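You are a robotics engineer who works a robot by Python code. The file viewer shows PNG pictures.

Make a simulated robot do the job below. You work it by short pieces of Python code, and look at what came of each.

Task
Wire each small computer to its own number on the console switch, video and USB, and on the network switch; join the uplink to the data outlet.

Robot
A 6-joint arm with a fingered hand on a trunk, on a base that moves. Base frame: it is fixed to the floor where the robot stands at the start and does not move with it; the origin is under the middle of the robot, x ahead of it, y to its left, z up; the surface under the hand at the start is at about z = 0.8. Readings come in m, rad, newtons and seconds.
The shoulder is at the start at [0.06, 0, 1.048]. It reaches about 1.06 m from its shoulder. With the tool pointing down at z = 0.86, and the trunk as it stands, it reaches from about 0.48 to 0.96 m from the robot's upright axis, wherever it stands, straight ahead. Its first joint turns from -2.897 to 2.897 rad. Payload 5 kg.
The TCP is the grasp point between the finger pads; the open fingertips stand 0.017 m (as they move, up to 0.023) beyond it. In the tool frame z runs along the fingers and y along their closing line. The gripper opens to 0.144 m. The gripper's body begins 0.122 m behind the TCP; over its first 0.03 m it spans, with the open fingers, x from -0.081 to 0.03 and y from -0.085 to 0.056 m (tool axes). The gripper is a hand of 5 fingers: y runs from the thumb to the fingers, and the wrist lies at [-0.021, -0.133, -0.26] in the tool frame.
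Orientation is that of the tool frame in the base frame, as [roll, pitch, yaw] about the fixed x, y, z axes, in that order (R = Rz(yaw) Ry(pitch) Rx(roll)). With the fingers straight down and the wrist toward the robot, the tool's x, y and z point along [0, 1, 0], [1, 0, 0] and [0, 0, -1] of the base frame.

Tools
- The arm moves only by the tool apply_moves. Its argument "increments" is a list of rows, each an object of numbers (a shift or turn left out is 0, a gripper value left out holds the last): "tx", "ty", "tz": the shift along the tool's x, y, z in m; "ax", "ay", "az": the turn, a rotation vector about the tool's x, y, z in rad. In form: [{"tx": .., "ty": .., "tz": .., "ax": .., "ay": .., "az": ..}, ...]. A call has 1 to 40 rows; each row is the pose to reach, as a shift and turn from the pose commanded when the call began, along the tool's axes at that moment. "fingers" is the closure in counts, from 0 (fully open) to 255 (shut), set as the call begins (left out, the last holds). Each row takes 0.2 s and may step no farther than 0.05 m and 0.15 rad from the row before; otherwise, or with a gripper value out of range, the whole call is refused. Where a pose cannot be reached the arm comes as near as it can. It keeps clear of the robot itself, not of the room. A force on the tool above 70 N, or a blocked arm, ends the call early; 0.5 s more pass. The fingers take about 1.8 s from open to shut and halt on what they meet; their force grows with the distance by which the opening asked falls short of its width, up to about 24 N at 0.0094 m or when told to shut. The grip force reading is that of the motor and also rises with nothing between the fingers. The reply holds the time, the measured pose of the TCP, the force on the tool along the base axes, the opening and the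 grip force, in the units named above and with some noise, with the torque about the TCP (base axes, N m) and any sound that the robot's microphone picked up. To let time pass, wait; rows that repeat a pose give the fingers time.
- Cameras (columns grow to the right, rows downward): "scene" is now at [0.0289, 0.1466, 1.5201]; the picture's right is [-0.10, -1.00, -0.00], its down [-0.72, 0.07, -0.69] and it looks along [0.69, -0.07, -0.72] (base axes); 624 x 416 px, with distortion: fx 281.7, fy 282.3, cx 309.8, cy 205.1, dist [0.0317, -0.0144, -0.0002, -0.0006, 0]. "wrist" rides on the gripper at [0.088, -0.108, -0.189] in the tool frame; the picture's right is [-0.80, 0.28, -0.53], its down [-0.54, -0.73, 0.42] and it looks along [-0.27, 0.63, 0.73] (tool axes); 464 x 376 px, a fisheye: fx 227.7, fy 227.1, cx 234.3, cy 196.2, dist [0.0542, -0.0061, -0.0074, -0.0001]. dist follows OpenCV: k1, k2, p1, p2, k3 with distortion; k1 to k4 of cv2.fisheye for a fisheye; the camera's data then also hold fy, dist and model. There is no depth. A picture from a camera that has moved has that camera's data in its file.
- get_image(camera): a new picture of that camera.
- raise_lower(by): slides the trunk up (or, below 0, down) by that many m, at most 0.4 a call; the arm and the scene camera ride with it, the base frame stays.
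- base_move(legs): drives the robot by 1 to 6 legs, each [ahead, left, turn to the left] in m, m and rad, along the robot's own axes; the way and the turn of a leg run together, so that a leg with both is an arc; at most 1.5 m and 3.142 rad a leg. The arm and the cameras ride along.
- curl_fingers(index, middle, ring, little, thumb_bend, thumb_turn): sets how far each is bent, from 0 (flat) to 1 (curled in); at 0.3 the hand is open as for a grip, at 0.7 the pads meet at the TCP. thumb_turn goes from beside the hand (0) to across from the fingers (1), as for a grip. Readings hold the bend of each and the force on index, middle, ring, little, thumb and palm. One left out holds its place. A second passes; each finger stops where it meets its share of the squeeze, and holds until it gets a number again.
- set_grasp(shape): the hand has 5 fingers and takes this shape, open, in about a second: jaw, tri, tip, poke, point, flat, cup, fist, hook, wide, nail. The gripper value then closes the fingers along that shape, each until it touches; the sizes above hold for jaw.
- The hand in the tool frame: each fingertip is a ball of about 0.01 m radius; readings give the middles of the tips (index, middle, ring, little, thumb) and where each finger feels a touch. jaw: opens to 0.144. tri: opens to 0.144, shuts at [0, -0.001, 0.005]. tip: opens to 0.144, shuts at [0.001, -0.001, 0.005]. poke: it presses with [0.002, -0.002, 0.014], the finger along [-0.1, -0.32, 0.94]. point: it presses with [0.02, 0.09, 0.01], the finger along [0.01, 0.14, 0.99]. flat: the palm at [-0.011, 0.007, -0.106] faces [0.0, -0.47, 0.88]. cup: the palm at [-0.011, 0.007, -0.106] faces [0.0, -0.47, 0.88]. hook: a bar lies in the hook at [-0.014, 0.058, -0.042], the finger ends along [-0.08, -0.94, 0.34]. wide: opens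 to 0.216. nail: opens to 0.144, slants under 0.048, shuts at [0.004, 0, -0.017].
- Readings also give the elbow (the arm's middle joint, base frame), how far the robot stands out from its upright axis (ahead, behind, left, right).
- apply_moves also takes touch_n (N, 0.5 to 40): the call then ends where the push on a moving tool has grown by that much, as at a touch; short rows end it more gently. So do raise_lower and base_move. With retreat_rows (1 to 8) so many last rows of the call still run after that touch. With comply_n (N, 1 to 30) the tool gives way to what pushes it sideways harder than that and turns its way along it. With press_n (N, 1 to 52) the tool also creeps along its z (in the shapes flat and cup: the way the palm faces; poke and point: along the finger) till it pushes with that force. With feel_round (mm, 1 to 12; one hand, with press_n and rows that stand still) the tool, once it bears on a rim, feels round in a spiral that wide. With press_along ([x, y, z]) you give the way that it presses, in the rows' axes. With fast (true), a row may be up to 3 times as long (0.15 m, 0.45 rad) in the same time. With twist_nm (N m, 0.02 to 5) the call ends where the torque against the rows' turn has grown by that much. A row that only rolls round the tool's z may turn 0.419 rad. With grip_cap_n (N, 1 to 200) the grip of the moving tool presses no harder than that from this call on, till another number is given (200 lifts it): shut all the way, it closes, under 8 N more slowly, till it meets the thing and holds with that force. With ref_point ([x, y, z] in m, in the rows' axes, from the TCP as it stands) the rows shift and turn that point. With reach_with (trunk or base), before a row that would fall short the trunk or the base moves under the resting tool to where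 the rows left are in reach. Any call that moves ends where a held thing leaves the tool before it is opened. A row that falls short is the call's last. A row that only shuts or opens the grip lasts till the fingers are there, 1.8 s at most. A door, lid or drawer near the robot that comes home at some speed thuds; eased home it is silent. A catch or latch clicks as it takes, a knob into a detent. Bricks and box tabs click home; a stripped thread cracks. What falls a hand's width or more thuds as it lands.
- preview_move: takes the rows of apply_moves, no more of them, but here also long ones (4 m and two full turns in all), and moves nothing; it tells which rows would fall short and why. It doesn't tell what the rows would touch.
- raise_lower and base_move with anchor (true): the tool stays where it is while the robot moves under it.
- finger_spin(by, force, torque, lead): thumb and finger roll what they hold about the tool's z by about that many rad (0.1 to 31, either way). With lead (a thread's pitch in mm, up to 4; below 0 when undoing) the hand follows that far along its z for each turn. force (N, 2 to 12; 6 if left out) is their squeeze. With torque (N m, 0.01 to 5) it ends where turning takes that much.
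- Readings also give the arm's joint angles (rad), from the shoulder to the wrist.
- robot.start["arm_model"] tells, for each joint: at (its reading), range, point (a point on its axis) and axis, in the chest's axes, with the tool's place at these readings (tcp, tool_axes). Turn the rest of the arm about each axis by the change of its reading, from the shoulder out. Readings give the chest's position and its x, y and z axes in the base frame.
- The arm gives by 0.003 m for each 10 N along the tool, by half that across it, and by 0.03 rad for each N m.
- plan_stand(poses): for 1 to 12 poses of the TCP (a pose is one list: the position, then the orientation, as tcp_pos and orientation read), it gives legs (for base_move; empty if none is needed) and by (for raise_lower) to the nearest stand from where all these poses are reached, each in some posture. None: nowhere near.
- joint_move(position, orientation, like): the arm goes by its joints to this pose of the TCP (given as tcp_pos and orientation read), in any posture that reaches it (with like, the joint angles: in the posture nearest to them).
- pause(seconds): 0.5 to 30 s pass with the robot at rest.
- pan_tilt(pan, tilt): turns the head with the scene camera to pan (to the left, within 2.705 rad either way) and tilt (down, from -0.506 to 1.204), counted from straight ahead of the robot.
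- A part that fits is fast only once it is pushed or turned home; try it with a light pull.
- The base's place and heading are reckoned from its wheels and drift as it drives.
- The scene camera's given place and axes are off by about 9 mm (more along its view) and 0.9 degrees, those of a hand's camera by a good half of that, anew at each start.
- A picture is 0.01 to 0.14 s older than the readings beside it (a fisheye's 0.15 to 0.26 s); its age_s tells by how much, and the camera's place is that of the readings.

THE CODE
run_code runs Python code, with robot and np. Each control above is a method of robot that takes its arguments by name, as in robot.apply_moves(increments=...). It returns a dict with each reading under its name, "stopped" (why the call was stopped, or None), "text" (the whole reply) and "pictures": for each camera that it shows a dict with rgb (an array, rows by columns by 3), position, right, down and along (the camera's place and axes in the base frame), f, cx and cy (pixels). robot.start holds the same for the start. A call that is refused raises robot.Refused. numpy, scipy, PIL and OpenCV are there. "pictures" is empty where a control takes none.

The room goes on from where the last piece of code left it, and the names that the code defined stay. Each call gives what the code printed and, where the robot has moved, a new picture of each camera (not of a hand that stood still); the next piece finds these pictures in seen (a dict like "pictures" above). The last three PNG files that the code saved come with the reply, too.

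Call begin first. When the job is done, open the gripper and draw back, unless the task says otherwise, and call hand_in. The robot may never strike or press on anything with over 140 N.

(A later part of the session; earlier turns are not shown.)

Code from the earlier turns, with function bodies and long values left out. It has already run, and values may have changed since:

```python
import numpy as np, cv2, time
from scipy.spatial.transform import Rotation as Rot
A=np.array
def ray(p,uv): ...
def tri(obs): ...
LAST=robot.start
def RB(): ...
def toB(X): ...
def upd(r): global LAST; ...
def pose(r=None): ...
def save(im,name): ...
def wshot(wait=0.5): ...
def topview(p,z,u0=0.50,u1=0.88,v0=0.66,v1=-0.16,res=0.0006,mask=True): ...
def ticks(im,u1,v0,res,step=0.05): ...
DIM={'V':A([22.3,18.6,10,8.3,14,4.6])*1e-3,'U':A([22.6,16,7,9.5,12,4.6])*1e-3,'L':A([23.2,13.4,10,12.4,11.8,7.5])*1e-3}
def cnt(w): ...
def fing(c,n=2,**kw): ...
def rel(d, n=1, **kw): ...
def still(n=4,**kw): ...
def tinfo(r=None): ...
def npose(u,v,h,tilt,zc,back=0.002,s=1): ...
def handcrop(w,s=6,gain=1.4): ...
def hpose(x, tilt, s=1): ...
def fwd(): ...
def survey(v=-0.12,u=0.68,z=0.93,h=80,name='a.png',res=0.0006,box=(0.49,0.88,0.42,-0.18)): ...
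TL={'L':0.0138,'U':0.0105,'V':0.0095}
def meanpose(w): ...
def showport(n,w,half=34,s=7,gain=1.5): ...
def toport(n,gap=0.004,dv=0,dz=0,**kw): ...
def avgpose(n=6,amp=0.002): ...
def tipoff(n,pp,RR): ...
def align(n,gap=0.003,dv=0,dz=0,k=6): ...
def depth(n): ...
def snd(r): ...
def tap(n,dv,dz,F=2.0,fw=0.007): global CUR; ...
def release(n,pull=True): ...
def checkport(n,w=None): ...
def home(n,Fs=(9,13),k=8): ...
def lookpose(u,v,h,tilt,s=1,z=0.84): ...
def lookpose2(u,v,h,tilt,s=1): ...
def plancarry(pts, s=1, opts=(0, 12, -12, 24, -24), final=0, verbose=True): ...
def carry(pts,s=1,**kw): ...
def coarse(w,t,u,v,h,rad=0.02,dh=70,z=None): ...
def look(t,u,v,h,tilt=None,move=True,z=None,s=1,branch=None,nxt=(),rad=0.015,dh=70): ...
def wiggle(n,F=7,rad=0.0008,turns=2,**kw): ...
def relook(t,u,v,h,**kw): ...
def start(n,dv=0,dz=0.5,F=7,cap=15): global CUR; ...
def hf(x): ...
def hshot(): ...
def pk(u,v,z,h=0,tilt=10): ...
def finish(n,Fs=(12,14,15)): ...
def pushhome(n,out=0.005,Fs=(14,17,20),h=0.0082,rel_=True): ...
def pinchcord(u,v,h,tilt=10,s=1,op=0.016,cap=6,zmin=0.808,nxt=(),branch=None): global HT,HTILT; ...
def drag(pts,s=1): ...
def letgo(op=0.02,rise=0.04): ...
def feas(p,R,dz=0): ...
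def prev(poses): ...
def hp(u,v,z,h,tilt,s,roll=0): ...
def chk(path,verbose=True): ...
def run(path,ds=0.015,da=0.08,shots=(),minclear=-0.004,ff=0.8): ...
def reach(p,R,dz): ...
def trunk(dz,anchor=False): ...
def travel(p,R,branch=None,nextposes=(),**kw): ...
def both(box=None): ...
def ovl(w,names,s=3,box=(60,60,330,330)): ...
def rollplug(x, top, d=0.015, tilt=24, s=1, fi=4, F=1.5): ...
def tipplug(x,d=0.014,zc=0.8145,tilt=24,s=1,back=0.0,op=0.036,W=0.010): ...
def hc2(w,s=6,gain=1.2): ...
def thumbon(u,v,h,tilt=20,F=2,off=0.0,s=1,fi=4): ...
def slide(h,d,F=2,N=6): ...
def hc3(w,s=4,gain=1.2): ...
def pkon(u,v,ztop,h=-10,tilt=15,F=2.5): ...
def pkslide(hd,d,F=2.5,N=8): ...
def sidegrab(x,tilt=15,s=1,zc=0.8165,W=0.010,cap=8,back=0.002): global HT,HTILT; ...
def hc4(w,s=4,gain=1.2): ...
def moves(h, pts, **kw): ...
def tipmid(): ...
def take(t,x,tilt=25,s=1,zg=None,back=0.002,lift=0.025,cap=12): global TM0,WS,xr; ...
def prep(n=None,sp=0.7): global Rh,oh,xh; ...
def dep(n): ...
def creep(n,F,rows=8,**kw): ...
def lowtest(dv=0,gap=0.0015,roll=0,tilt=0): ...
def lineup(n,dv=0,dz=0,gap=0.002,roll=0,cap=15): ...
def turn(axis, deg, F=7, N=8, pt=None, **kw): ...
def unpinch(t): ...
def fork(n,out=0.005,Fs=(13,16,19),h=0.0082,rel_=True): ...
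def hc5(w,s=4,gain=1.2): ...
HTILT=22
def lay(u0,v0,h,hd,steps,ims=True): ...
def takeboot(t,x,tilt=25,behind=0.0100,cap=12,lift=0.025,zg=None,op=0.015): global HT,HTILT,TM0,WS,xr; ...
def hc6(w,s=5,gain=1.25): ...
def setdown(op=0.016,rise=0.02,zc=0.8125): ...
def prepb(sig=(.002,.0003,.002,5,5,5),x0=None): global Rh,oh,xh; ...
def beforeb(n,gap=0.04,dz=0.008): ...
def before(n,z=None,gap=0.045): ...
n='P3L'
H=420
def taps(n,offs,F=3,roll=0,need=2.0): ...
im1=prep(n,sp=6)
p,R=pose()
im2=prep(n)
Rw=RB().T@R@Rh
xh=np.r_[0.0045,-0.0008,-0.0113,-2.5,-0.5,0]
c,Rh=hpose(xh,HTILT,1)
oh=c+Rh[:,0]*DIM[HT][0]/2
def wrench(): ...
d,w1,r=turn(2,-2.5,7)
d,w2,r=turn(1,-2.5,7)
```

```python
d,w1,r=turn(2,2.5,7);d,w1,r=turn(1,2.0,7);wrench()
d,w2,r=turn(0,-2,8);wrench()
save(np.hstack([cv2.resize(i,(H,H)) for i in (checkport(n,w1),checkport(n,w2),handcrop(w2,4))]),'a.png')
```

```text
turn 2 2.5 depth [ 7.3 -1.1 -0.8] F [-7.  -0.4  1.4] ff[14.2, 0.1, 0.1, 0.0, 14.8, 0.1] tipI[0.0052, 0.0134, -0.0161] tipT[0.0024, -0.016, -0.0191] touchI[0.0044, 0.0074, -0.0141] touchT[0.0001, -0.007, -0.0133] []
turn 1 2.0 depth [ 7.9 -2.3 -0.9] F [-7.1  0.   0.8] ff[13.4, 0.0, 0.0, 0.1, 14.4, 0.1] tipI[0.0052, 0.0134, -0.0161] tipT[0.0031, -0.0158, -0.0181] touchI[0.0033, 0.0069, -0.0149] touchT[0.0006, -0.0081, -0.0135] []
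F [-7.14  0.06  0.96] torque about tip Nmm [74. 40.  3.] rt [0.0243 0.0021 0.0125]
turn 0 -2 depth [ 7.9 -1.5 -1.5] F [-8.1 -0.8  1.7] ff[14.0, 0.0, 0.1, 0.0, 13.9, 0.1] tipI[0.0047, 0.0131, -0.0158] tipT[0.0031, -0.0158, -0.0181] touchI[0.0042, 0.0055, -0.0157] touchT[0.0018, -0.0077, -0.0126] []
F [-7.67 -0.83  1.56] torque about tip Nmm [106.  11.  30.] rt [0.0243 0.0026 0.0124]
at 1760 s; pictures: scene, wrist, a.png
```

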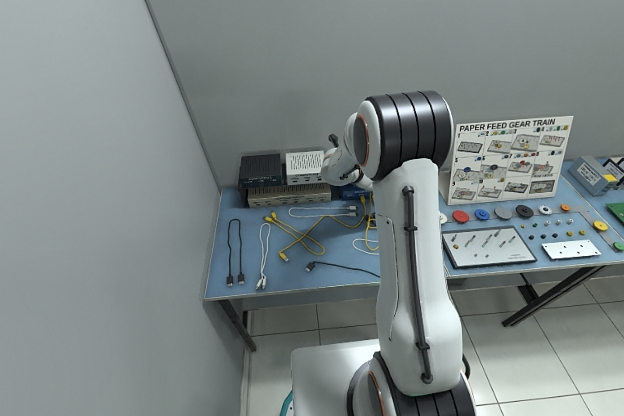

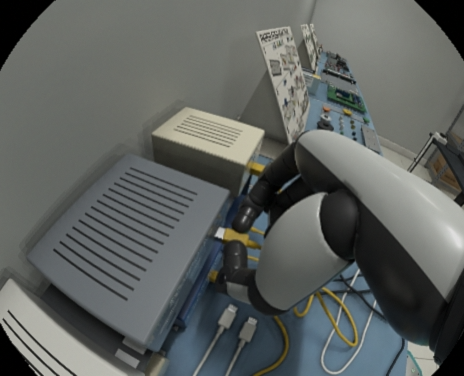

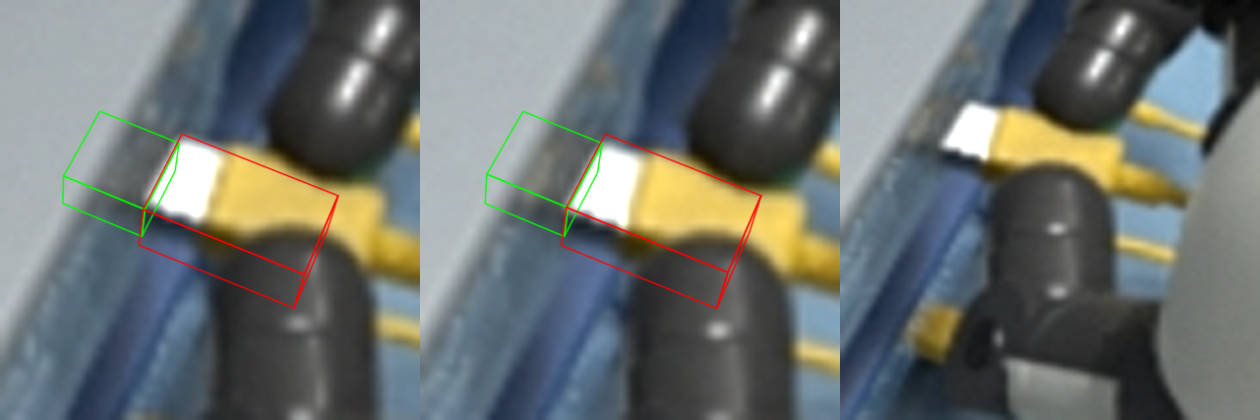

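```python
d,w1,r=turn(0,4,2);wrench();d,w1,r=turn(2,-3,2);wrench();d,w1,r=turn(2,-2,2);wrench()
save(np.hstack([cv2.resize(i,(H,H)) for i in (checkport(n,w1),handcrop(w1,4))]),'a.png')
```

```text
turn 0 4 depth [ 7.4 -0.7 -2.2] F [-0.2 -1.9  2.6] ff[15.5, 0.1, 0.0, 0.0, 14.1, 0.1] tipI[0.0047, 0.0131, -0.0158] tipT[0.0035, -0.016, -0.0192] touchI[0.0031, 0.0063, -0.013] touchT[0.0029, -0.0082, -0.0156] []
F [-0.26 -1.13  2.36] torque about tip Nmm [-17.  58.  14.] rt [0.0244 0.0018 0.0124]
turn 2 -3 depth [ 8.  -2.  -0.6] F [-1.4 -1.7  2.4] ff[14.9, 0.0, 0.0, 0.0, 13.4, 0.0] tipI[0.0047, 0.014, -0.0163] tipT[0.0034, -0.0162, -0.0175] touchI[0.0023, 0.0062, -0.013] touchT[0.0026, -0.0074, -0.0144] []
F [-1.1  -1.34  2.41] torque about tip Nmm [-36.  64.  -8.] rt [0.0244 0.0006 0.0124]
turn 2 -2 depth [ 8.3 -1.6 -2. ] F [-2.9 -3.7  3.4] ff[16.2, 0.1, 0.0, 0.0, 12.9, 0.1] tipI[0.0047, 0.014, -0.0163] tipT[0.0034, -0.0162, -0.0175] touchI[0.0015, 0.0069, -0.0121] touchT[0.0023, -0.0072, -0.0154] []
F [-2.36 -3.4   3.79] torque about tip Nmm [-27.  60.  81.] rt [ 0.0244 -0.0004  0.0124]
at 1774 s; pictures: scene, wrist, a.png
```

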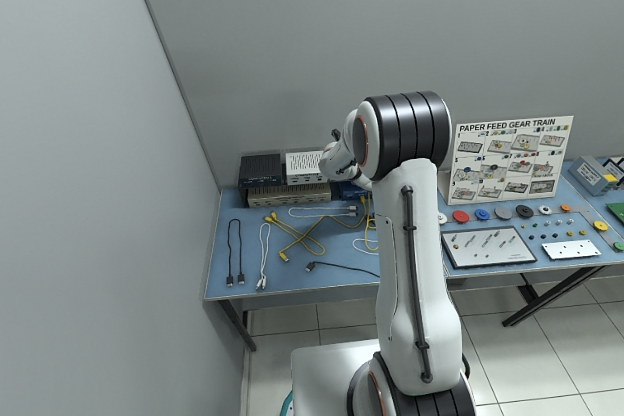

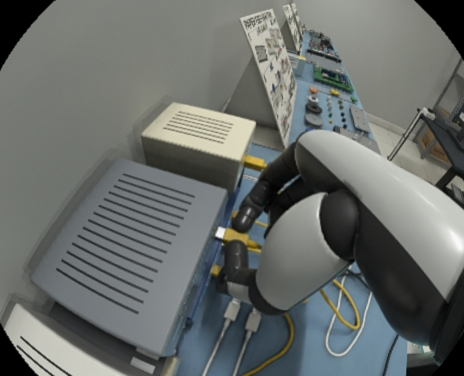

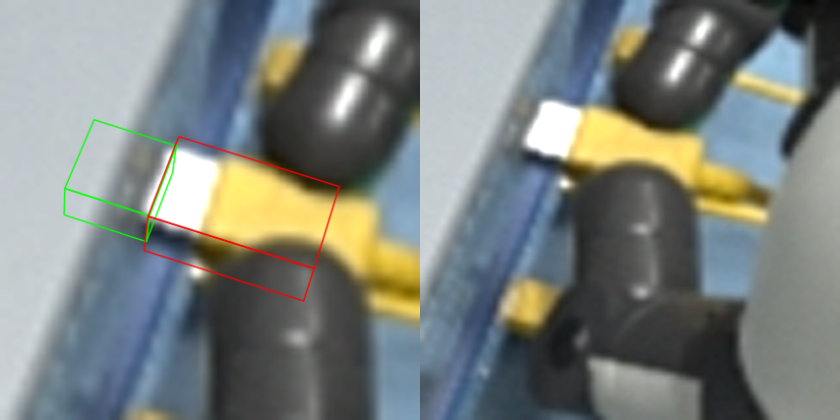

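```python
rel([0,-0.0005,0.001]);d,w1,r=creep(n,5,comply_n=1);d,w2,r=creep(n,8,comply_n=1);wrench()
save(np.hstack([cv2.resize(i,(H,H)) for i in (checkport(n,w1),checkport(n,w2),handcrop(w2,4))]),'a.png')
```

```text
creep 5 N depth [ 9.2 -2.8 -0.6] F [-4.6 -0.1  0.7] ff[13.6, 0.0, 0.0, 0.1, 13.8, 0.0] tipI[0.0047, 0.014, -0.0163] tipT[0.0018, -0.0158, -0.0175] touchI[0.0014, 0.0076, -0.0129] touchT[0.0013, -0.007, -0.0148] []
creep 8 N depth [ 9.9 -3.2  0.5] F [-6.6 -0.8  0.2] ff[13.7, 0.0, 0.0, 0.0, 13.4, 0.1] tipI[0.0035, 0.0138, -0.0153] tipT[0.0018, -0.0158, -0.0175] touchI[0.0018, 0.0074, -0.0137] touchT[0.0014, -0.0077, -0.0153] []
F [-6.44 -0.93  0.4 ] torque about tip Nmm [-33.  -6.   6.] rt [ 0.0244 -0.0004  0.0124]
at 1782 s; pictures: scene, wrist, a.png
```

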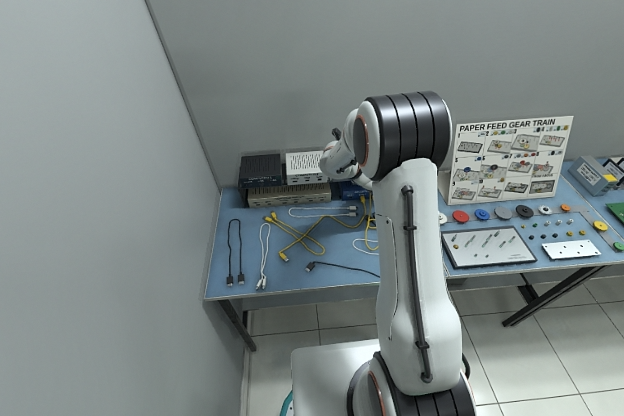

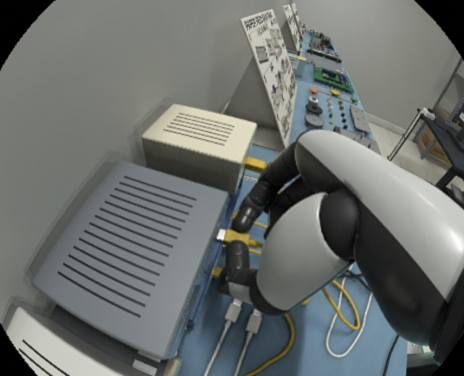

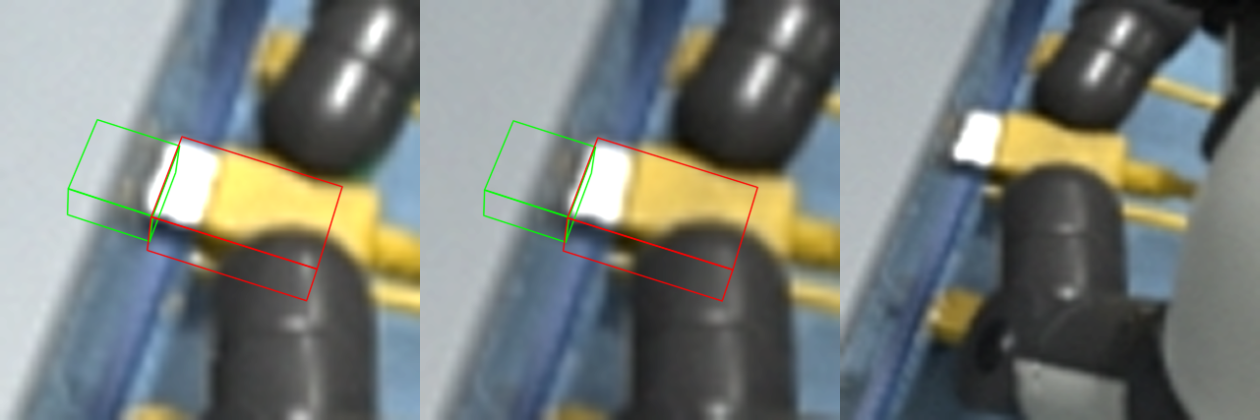

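```python
still(3,press_n=2,press_along=fwd());rel([0,0.0018,-0.0012],n=4);d,w1,r=creep(n,4);wrench();d,w2,r=creep(n,10);wrench()
save(np.hstack([cv2.resize(i,(H,H)) for i in (checkport(n,w1),checkport(n,w2),handcrop(w2,4))]),'a.png')
```

```text
creep 4 N depth [ 9.2 -1.9 -0.4] F [-5.  -2.   2.1] ff[14.6, 0.0, 0.0, 0.1, 13.0, 0.0] tipI[0.0035, 0.0143, -0.0158] tipT[0.0018, -0.0158, -0.0175] touchI[0.0021, 0.0063, -0.0133] touchT[0.0011, -0.0069, -0.0154] []
F [-4.82 -1.68  1.65] torque about tip Nmm [-20.  38. -10.] rt [ 0.0244 -0.0004  0.0124]
creep 10 N depth [11.4 -1.5 -0.9] F [-8.6 -2.8  1.3] ff[15.8, 0.0, 0.0, 0.0, 13.4, 0.0] tipI[0.0049, 0.0141, -0.0153] tipT[0.0009, -0.0147, -0.0193] touchI[0.0026, 0.0072, -0.0145] touchT[0.0, -0.008, -0.0168] []
F [-8.38 -2.99  1.6 ] torque about tip Nmm [10. 38. 37.] rt [ 0.0244 -0.0005  0.0124]
at 1792 s; pictures: scene, wrist, a.png
```

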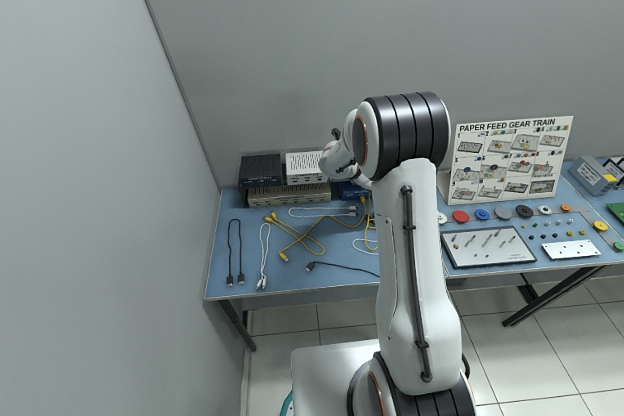

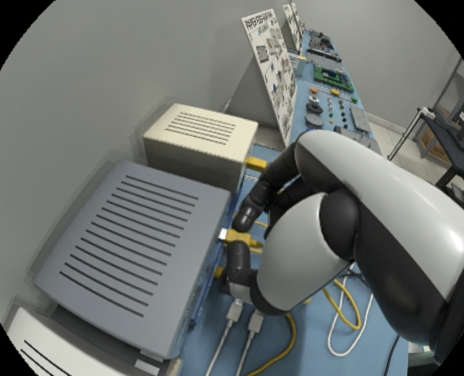

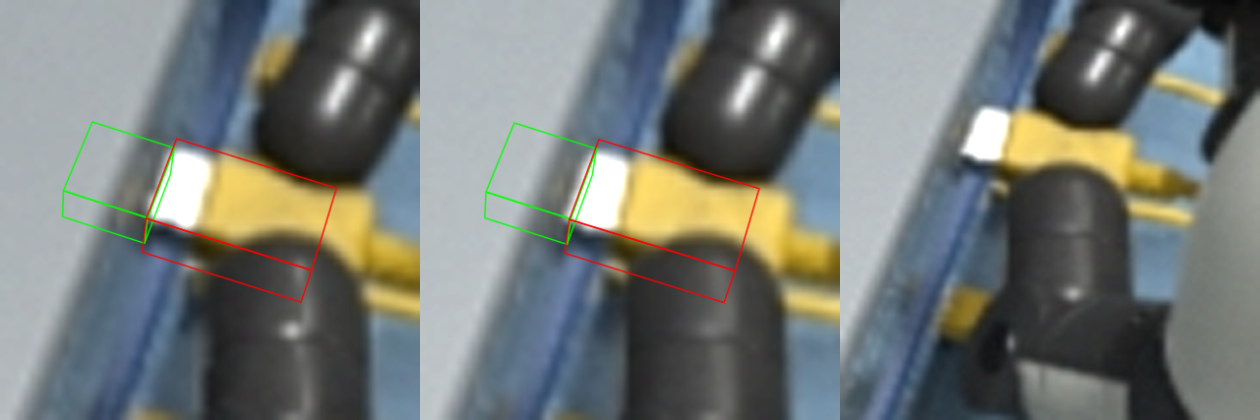

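```python
still(4,press_n=1,press_along=fwd());unpinch('L');w=wshot()
save(np.hstack([cv2.resize(i,(H,H)) for i in (checkport(n,w),handcrop(w,4))]),'a.png')
```

```text
open B[0.8492 0.0644 0.9211] F[-0.3  1.1  0.4] w0.0170 ff0.1 st=None  ff[0.0, 0.1, 0.0, 0.0, 0.0, 0.1] tipI[0.0039, 0.0193, -0.0161] tipT[0.0029, -0.0193, -0.0183] touchINone touchTNone
at 1797 s; pictures: scene, wrist, a.png
```

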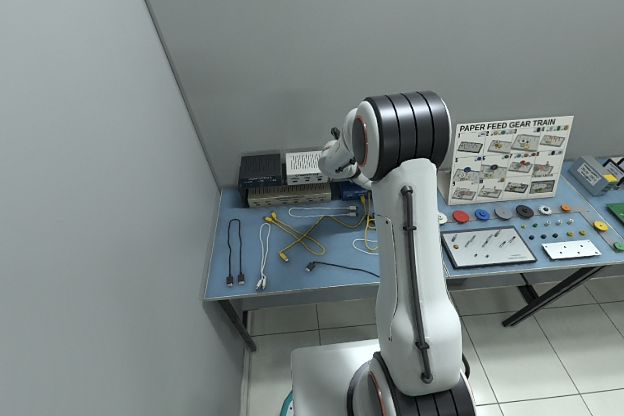

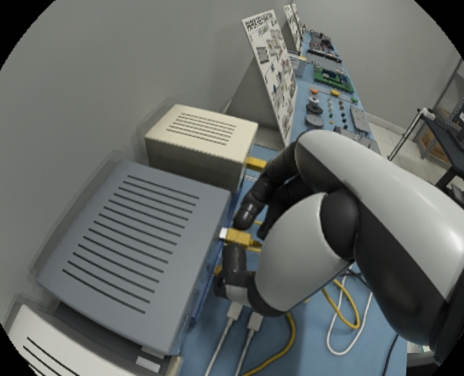

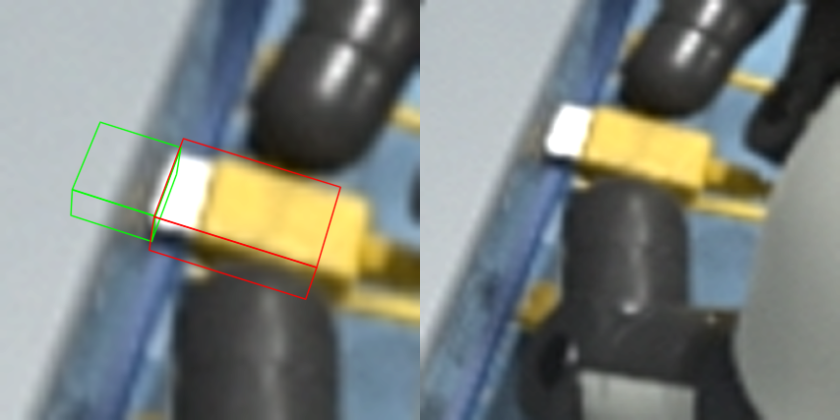

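```python
got,im=fork(n,out=0.006);print(got);save(im,'a.png')
```

```text
boot B[0.824  0.062  0.9241] F[ 0.1 -1.5  0.8] w0.0000 ff5.0 st=None  ff[0.0, 0.0, 0.1, 0.1, 0.0, 0.1] tipI[0.0048, 0.0086, -0.0162] tipT[0.0029, -0.0099, -0.0186] touchINone touchTNone
13 ball u 0.8345 B[0.8385 0.0624 0.9274] F[-10.6   0.6   1.7] w0.0000 ff8.0 st=None  ff[14.8, 0.0, 0.1, 0.0, 0.1, 0.0] tipI[0.0056, 0.0076, -0.0161] tipT[0.0035, -0.0089, -0.0192] touchI[0.0008, -0.0006, -0.0122] touchTNone []
16 ball u 0.8523 B[0.8563 0.063  0.929 ] F[-13.4   1.6   1.9] w0.0000 ff8.0 st=None  ff[19.9, 0.0, 0.0, 0.1, 0.0, 0.0] tipI[0.0056, 0.0076, -0.0161] tipT[0.0035, -0.0089, -0.0192] touchI[0.0084, 0.001, -0.0111] touchTNone ['heard: snap']
ball u 0.8523 []
clear B[0.8229 0.0661 0.9652] F[-0.8 -0.2  0.1] w0.0128 ff0.1 st=None  []
True
at 1813 s; pictures: scene, wrist, a.png
```

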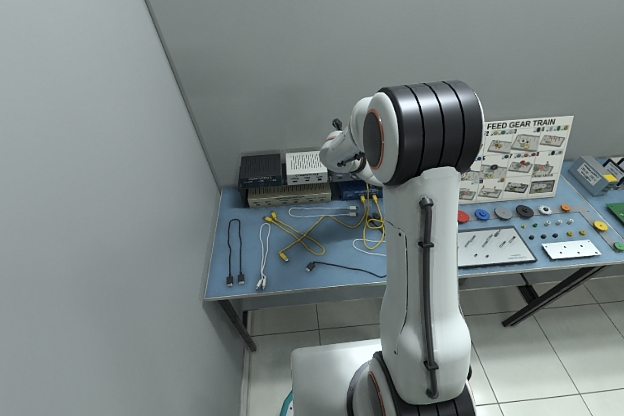

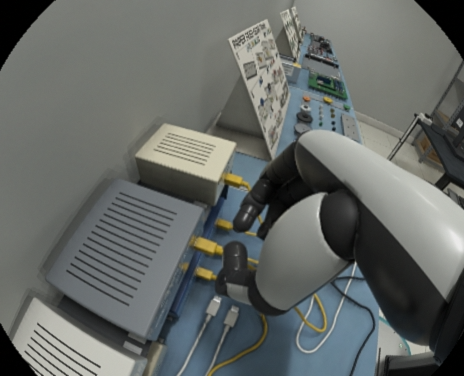

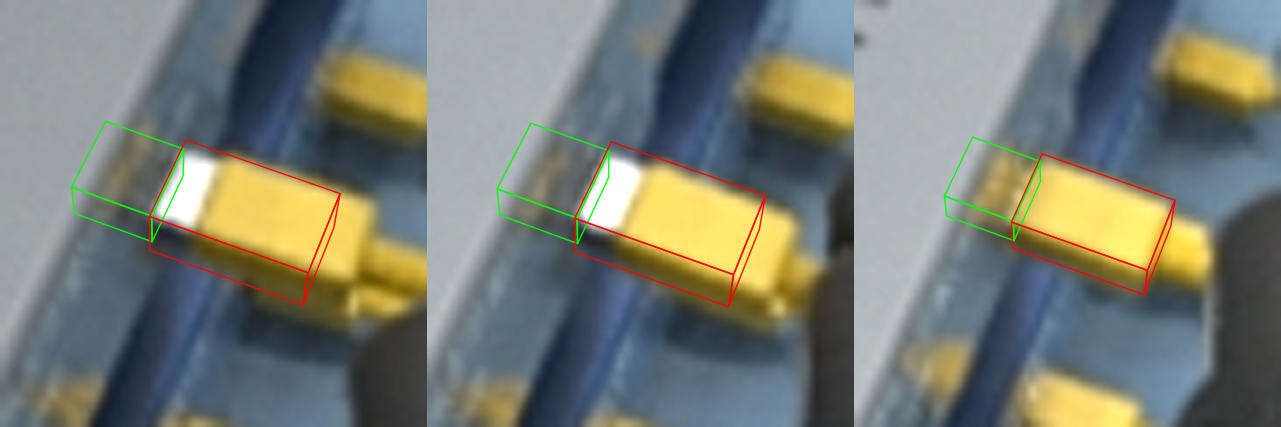

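```python
rel([-0.03,0.0,0.04],n=3)
w1=survey(v=0.12,u=0.66,z=0.93,h=60,box=(0.49,0.88,0.64,-0.18),res=0.0006)
```

```text
at 1818 s; pictures: scene, wrist, a.png
```

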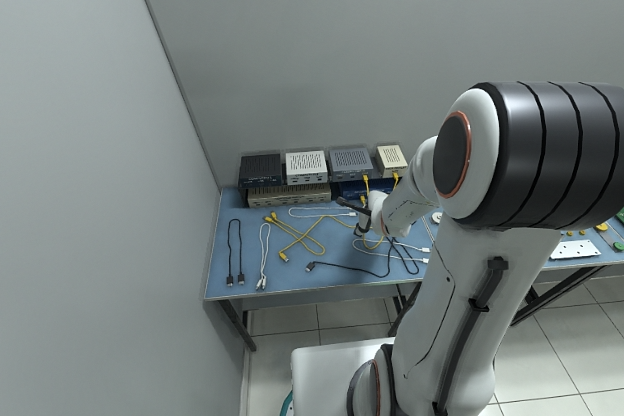

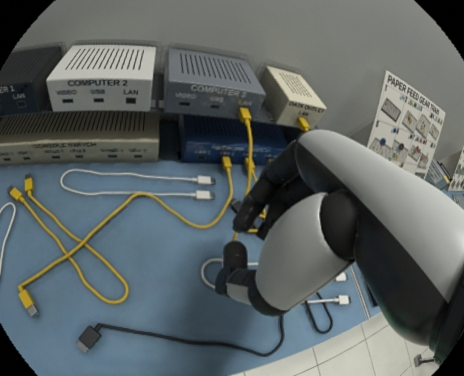

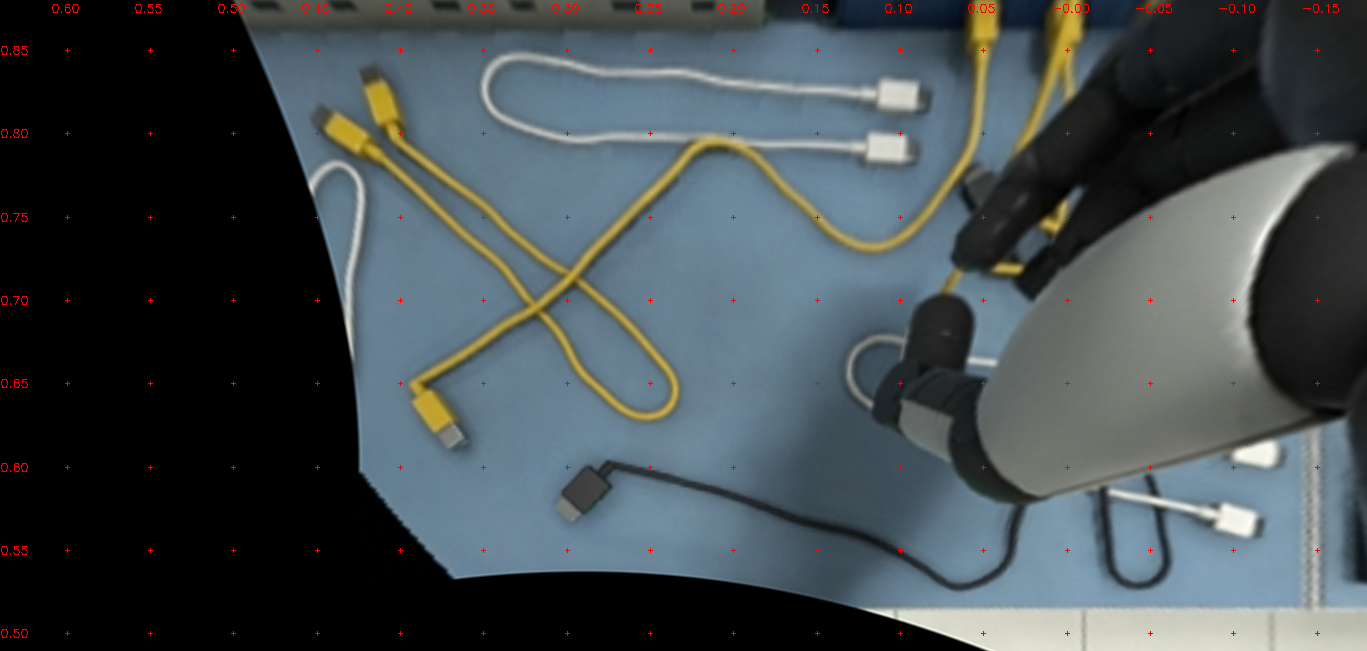

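```python
HTILT=25;HT='U'
travel(*npose(0.815,0.335,0,25,0.85),branch=-1,nextposes=[npose(0.823,0.349,0,25,0.81),npose(0.70,0.25,0,25,1.12)],fingers=cnt(0.02))
w=wshot();save(ticks(topview(w,0.802,0.72,0.87,0.46,0.22,0.0003),0.87,0.46,0.0003),'a.png')
```

```text
jmove B[0.8172 0.3349 1.0118] F[-0.4 -0.5  0.5] w0.0128 ff0.1 st=None  [-0.518, 0.586, 0.0, 1.58, 2.686, -1.379, -0.072]
at 1825 s; pictures: scene, wrist, a.png
```

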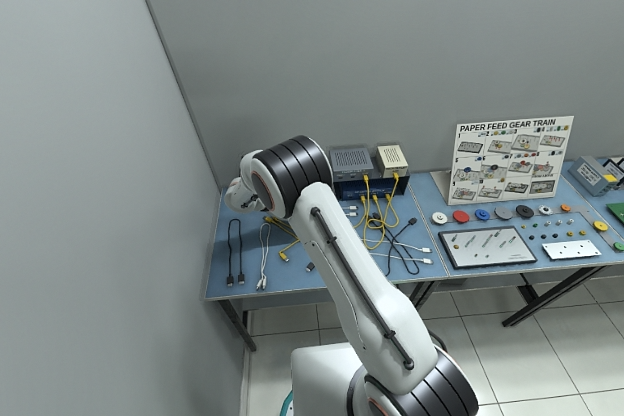

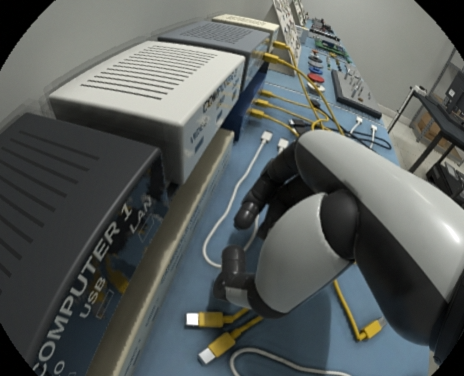

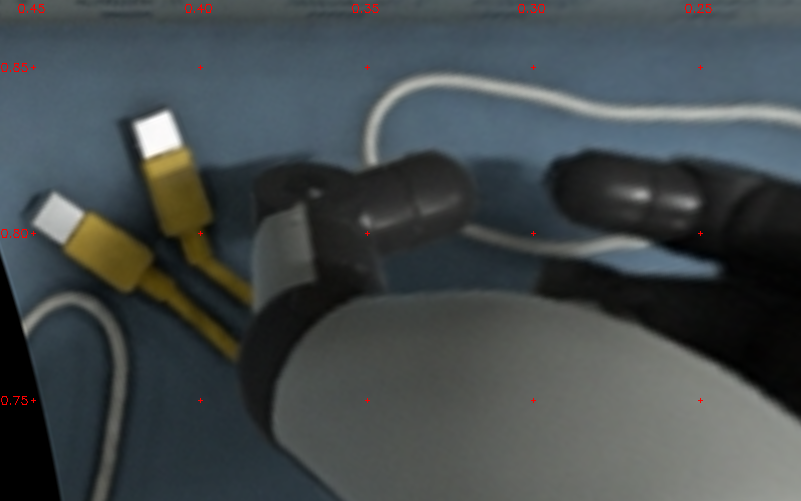

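```python
im=pinchcord(0.826,0.3485,0,tilt=25,op=0.016,cap=8,branch=-1)
rel([-0.005,-0.004,0.02],n=4);im=np.hstack([im,handcrop(wshot(),4)]);save(im,'a.png');print(tinfo())
```

```text
down zc 0.8157 ff[0.1, 0.0, 0.0, 0.0, 2.5, 0.0] tipI[0.0038, 0.0191, -0.0155] tipT[0.0028, -0.0185, -0.0173] touchINone touchT[-0.0071, -0.0518, -0.0153]
shut B[0.8304 0.3502 0.7988] F[-0.1  0.7 -0.7] w0.0000 ff8.0 st=None  ff[0.0, 0.0, 0.0, 0.1, 0.0, 0.1] tipI[0.0052, 0.0071, -0.0157] tipT[0.0044, -0.0101, -0.0183] touchINone touchTNone
ff[0.0, 0.1, 0.0, 0.0, 0.0, 0.0] tipI[0.0052, 0.0071, -0.0157] tipT[0.0044, -0.0101, -0.0183] touchINone touchTNone
at 1836 s; pictures: scene, wrist, a.png
```

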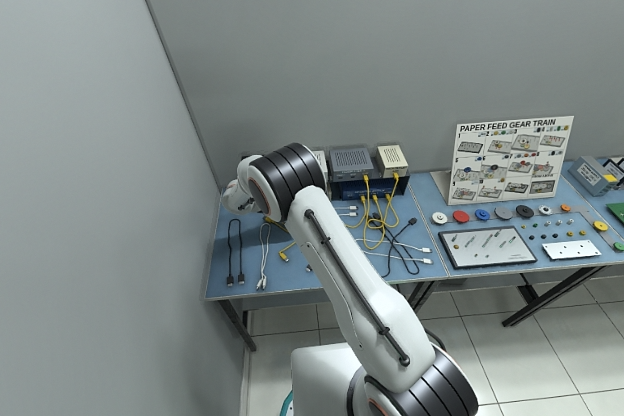

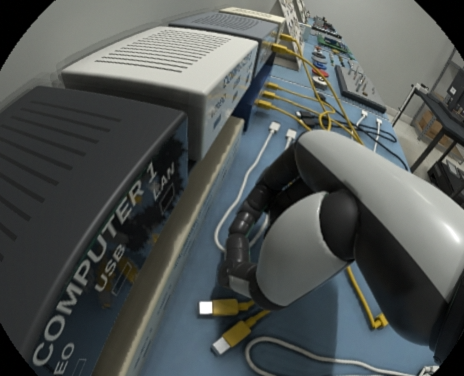

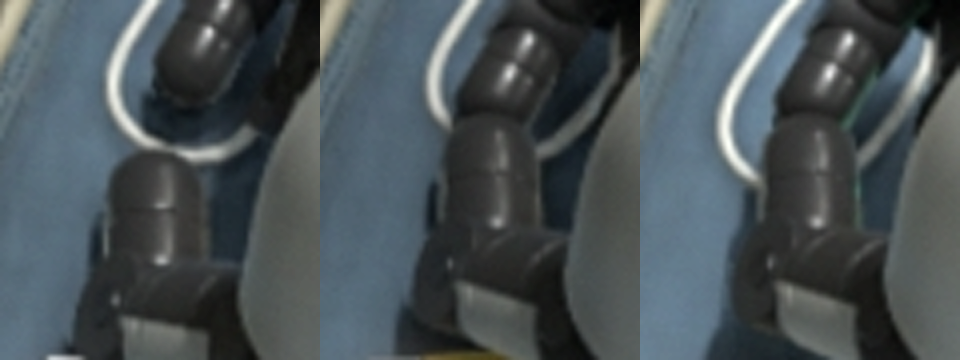

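```python
fing(cnt(0.012),n=3,grip_cap_n=200)
im=pinchcord(0.833,0.345,-15,tilt=25,op=0.012,cap=8,branch=-1)
rel([-0.005,-0.004,0.02],n=4);im=np.hstack([im,handcrop(wshot(),4)]);save(im,'a.png');print(tinfo())
```

```text
down zc 0.8119 ff[1.0, 0.1, 0.0, 0.0, 1.5, 0.1] tipI[0.0035, 0.0168, -0.0156] tipT[0.003, -0.0177, -0.0179] touchI[-0.0024, 0.0093, -0.0068] touchT[-0.0025, -0.013, -0.0072]
shut B[0.8379 0.343  0.7955] F[0.1 0.3 3.2] w0.0003 ff8.0 st=None  ff[0.0, 0.0, 0.1, 0.0, 2.3, 0.0] tipI[0.0056, 0.0074, -0.015] tipT[0.0028, -0.0106, -0.0186] touchINone touchT[-0.0023, -0.004, -0.007]
ff[0.1, 0.0, 0.1, 0.0, 0.0, 0.1] tipI[0.0067, 0.0074, -0.0153] tipT[0.0025, -0.0112, -0.0167] touchINone touchTNone
at 1851 s; pictures: scene, wrist, a.png
```

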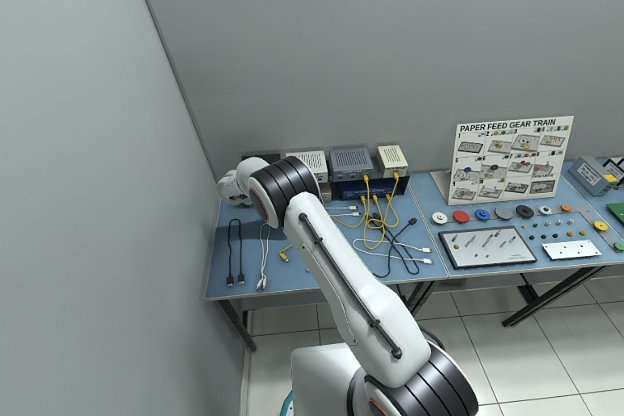

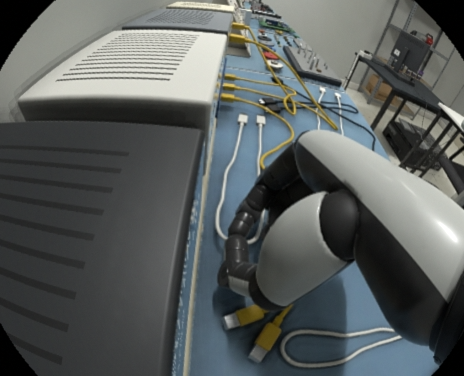

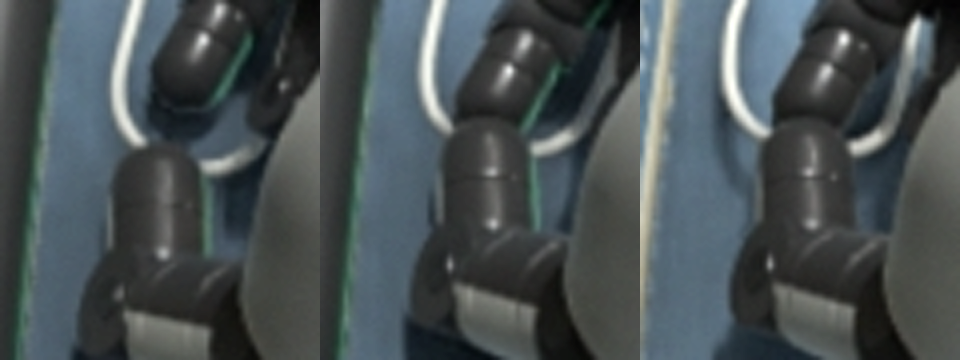

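```python
path=plancarry([(0.80,0.335,0.88,0),(0.775,0.29,0.98,5),(0.76,0.23,1.06,10),(0.74,0.21,1.13,15)],final=1)
run(path,shots=(1,2,3),ff=-1)
```

```text
plan 0.27 [-0.32  0.04  0.    2.07  2.5  -1.05 -0.51]
0 B[0.804  0.3339 0.8642] F[ 0.2 -0.4  0.3] w0.0003 ff3.6 st=None  0.0 []
1 B[0.7796 0.2922 0.9609] F[-0.3  0.4  0.6] w0.0003 ff3.5 st=None  0.0 []
2 B[0.764  0.2298 1.0435] F[-0.3 -0.4  0.3] w0.0003 ff3.8 st=None  0.0 []
3 B[0.7429 0.2118 1.1131] F[ 0.5 -0.8  0. ] w0.0003 ff3.7 st=None  0.1 []
at 1859 s; pictures: scene, wrist, a.png
```

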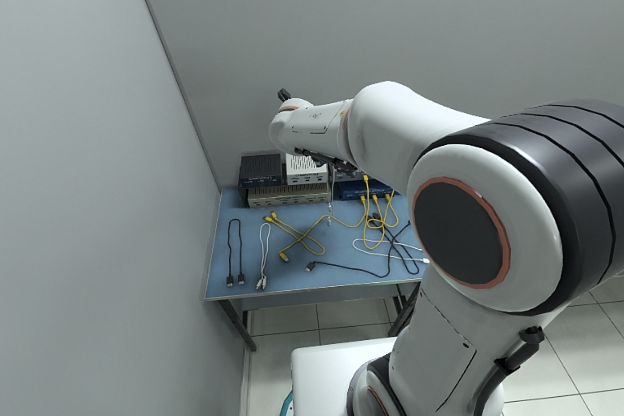

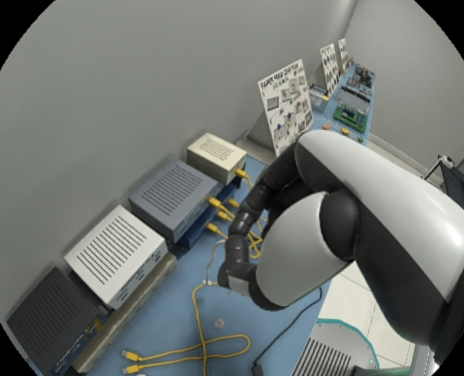

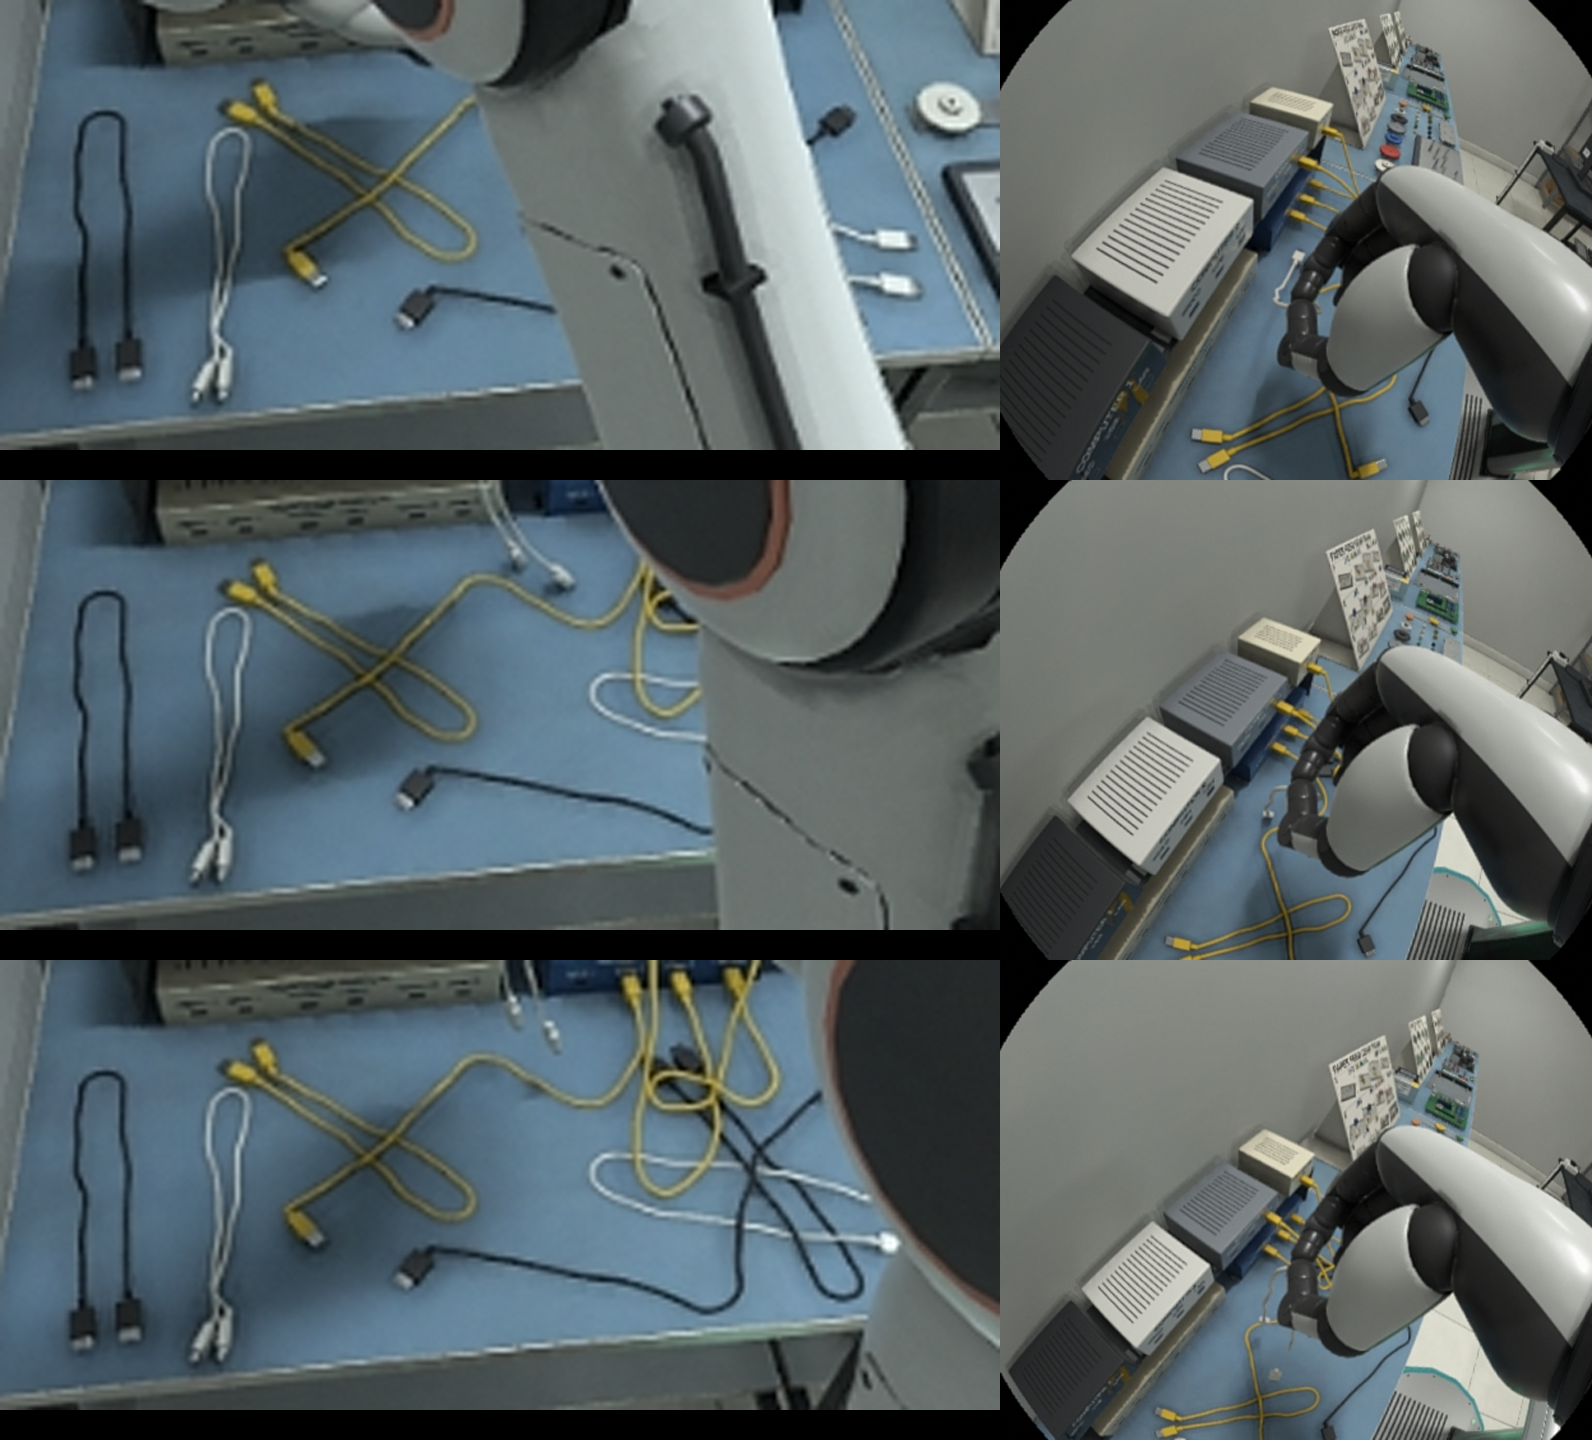

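```python
h_=hshot();w=wshot()
a=cv2.resize(h_['rgb'][180:250,300:370],(700,700),interpolation=cv2.INTER_CUBIC)
b=cv2.resize(w['rgb'][255:355,170:270],(700,700),interpolation=cv2.INTER_CUBIC)
save(np.hstack([a,np.clip(b*1.5,0,255).astype(np.uint8)]),'a.png')
```

```text
at 1863 s; pictures: scene, wrist, a.png
```

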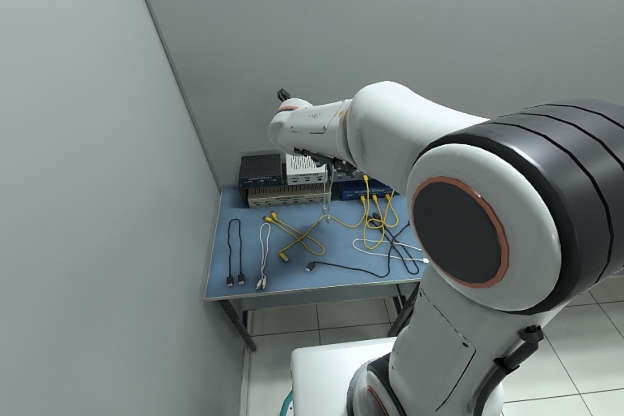

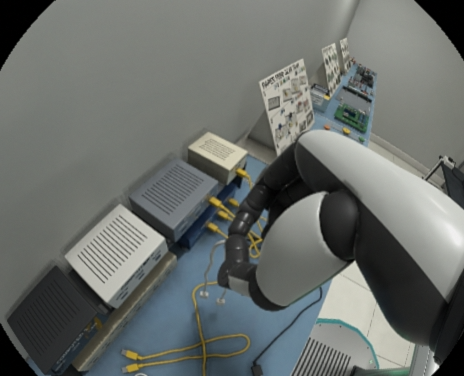

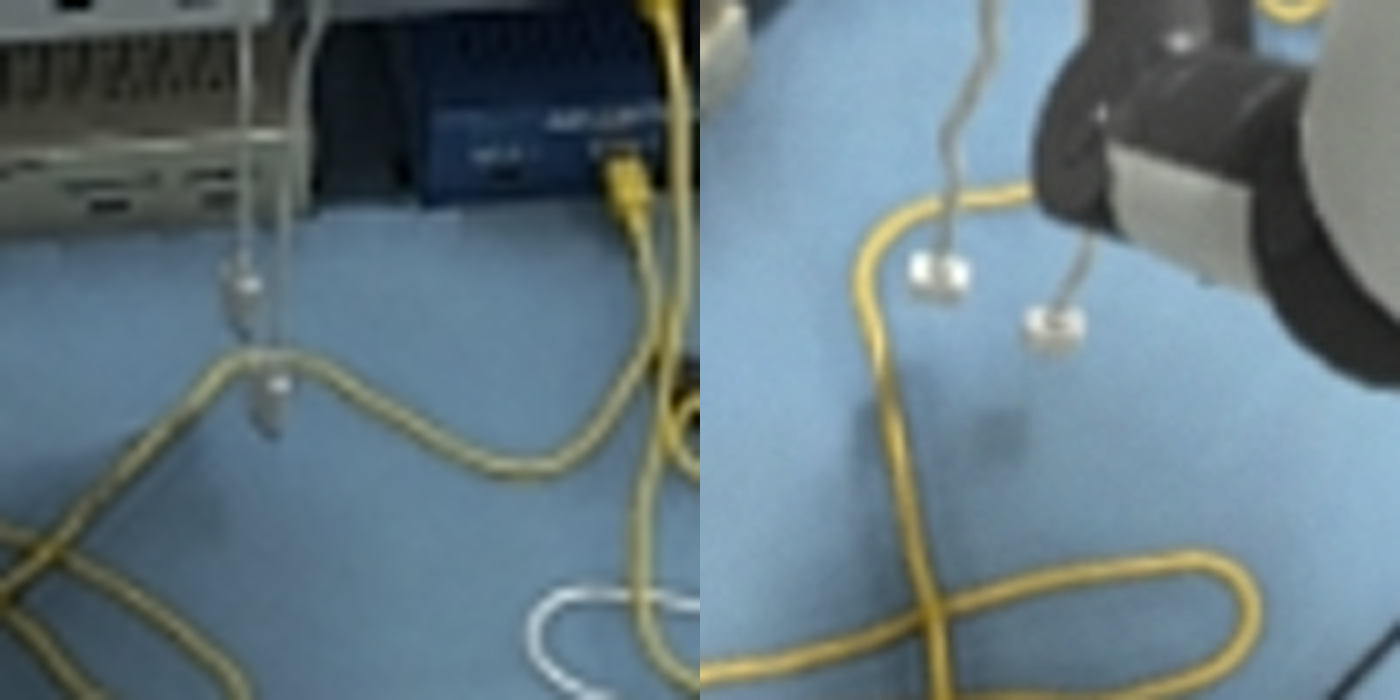

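```python
def onz(w,uv,z):
    r=ray(w,A(uv,float))[0];return toB(w['position']+r*(z-w['position'][2])/r[2])
for a_,b_ in [((170+210/7,255+268/7),(170+268/7,255+278/7)),((170+327/7,255+323/7),(170+385/7,255+325/7))]:
    A_,B_=onz(w,a_,0.88),onz(w,b_,0.88);print(A_,B_,np.degrees(np.arctan2(*(A_-B_)[[1,0]])))
for s_,w_ in [((300+243/10,180+285/10),(170+240/7,255+272/7)),((300+275/10,180+383/10),(170+356/7,255+324/7))]:
    X,e=tri([(h_,A(s_)),(w,A(w_))]);print(toB(X),e)
upd(robot.pause(seconds=8))
ims=[]
for i in range(3):
    w=wshot(0.2);ims.append(cv2.resize(w['rgb'][255:355,170:270],(450,450),interpolation=cv2.INTER_CUBIC))
save(np.clip(np.hstack(ims)*1.5,0,255).astype(np.uint8),'a.png')
```

```text
[0.7696 0.2248 0.88  ] [0.7552 0.218  0.88  ] 25.339860251289313
[0.735  0.2193 0.88  ] [0.7217 0.2109 0.88  ] 32.26158946458656
[0.7621 0.2209 0.8843] [0.2575070006590814, 0.5070345578135583]
[0.7289 0.2127 0.87  ] [0.049788914008699475, 0.12137742991251901]
at 1873 s; pictures: scene, wrist, a.png
```

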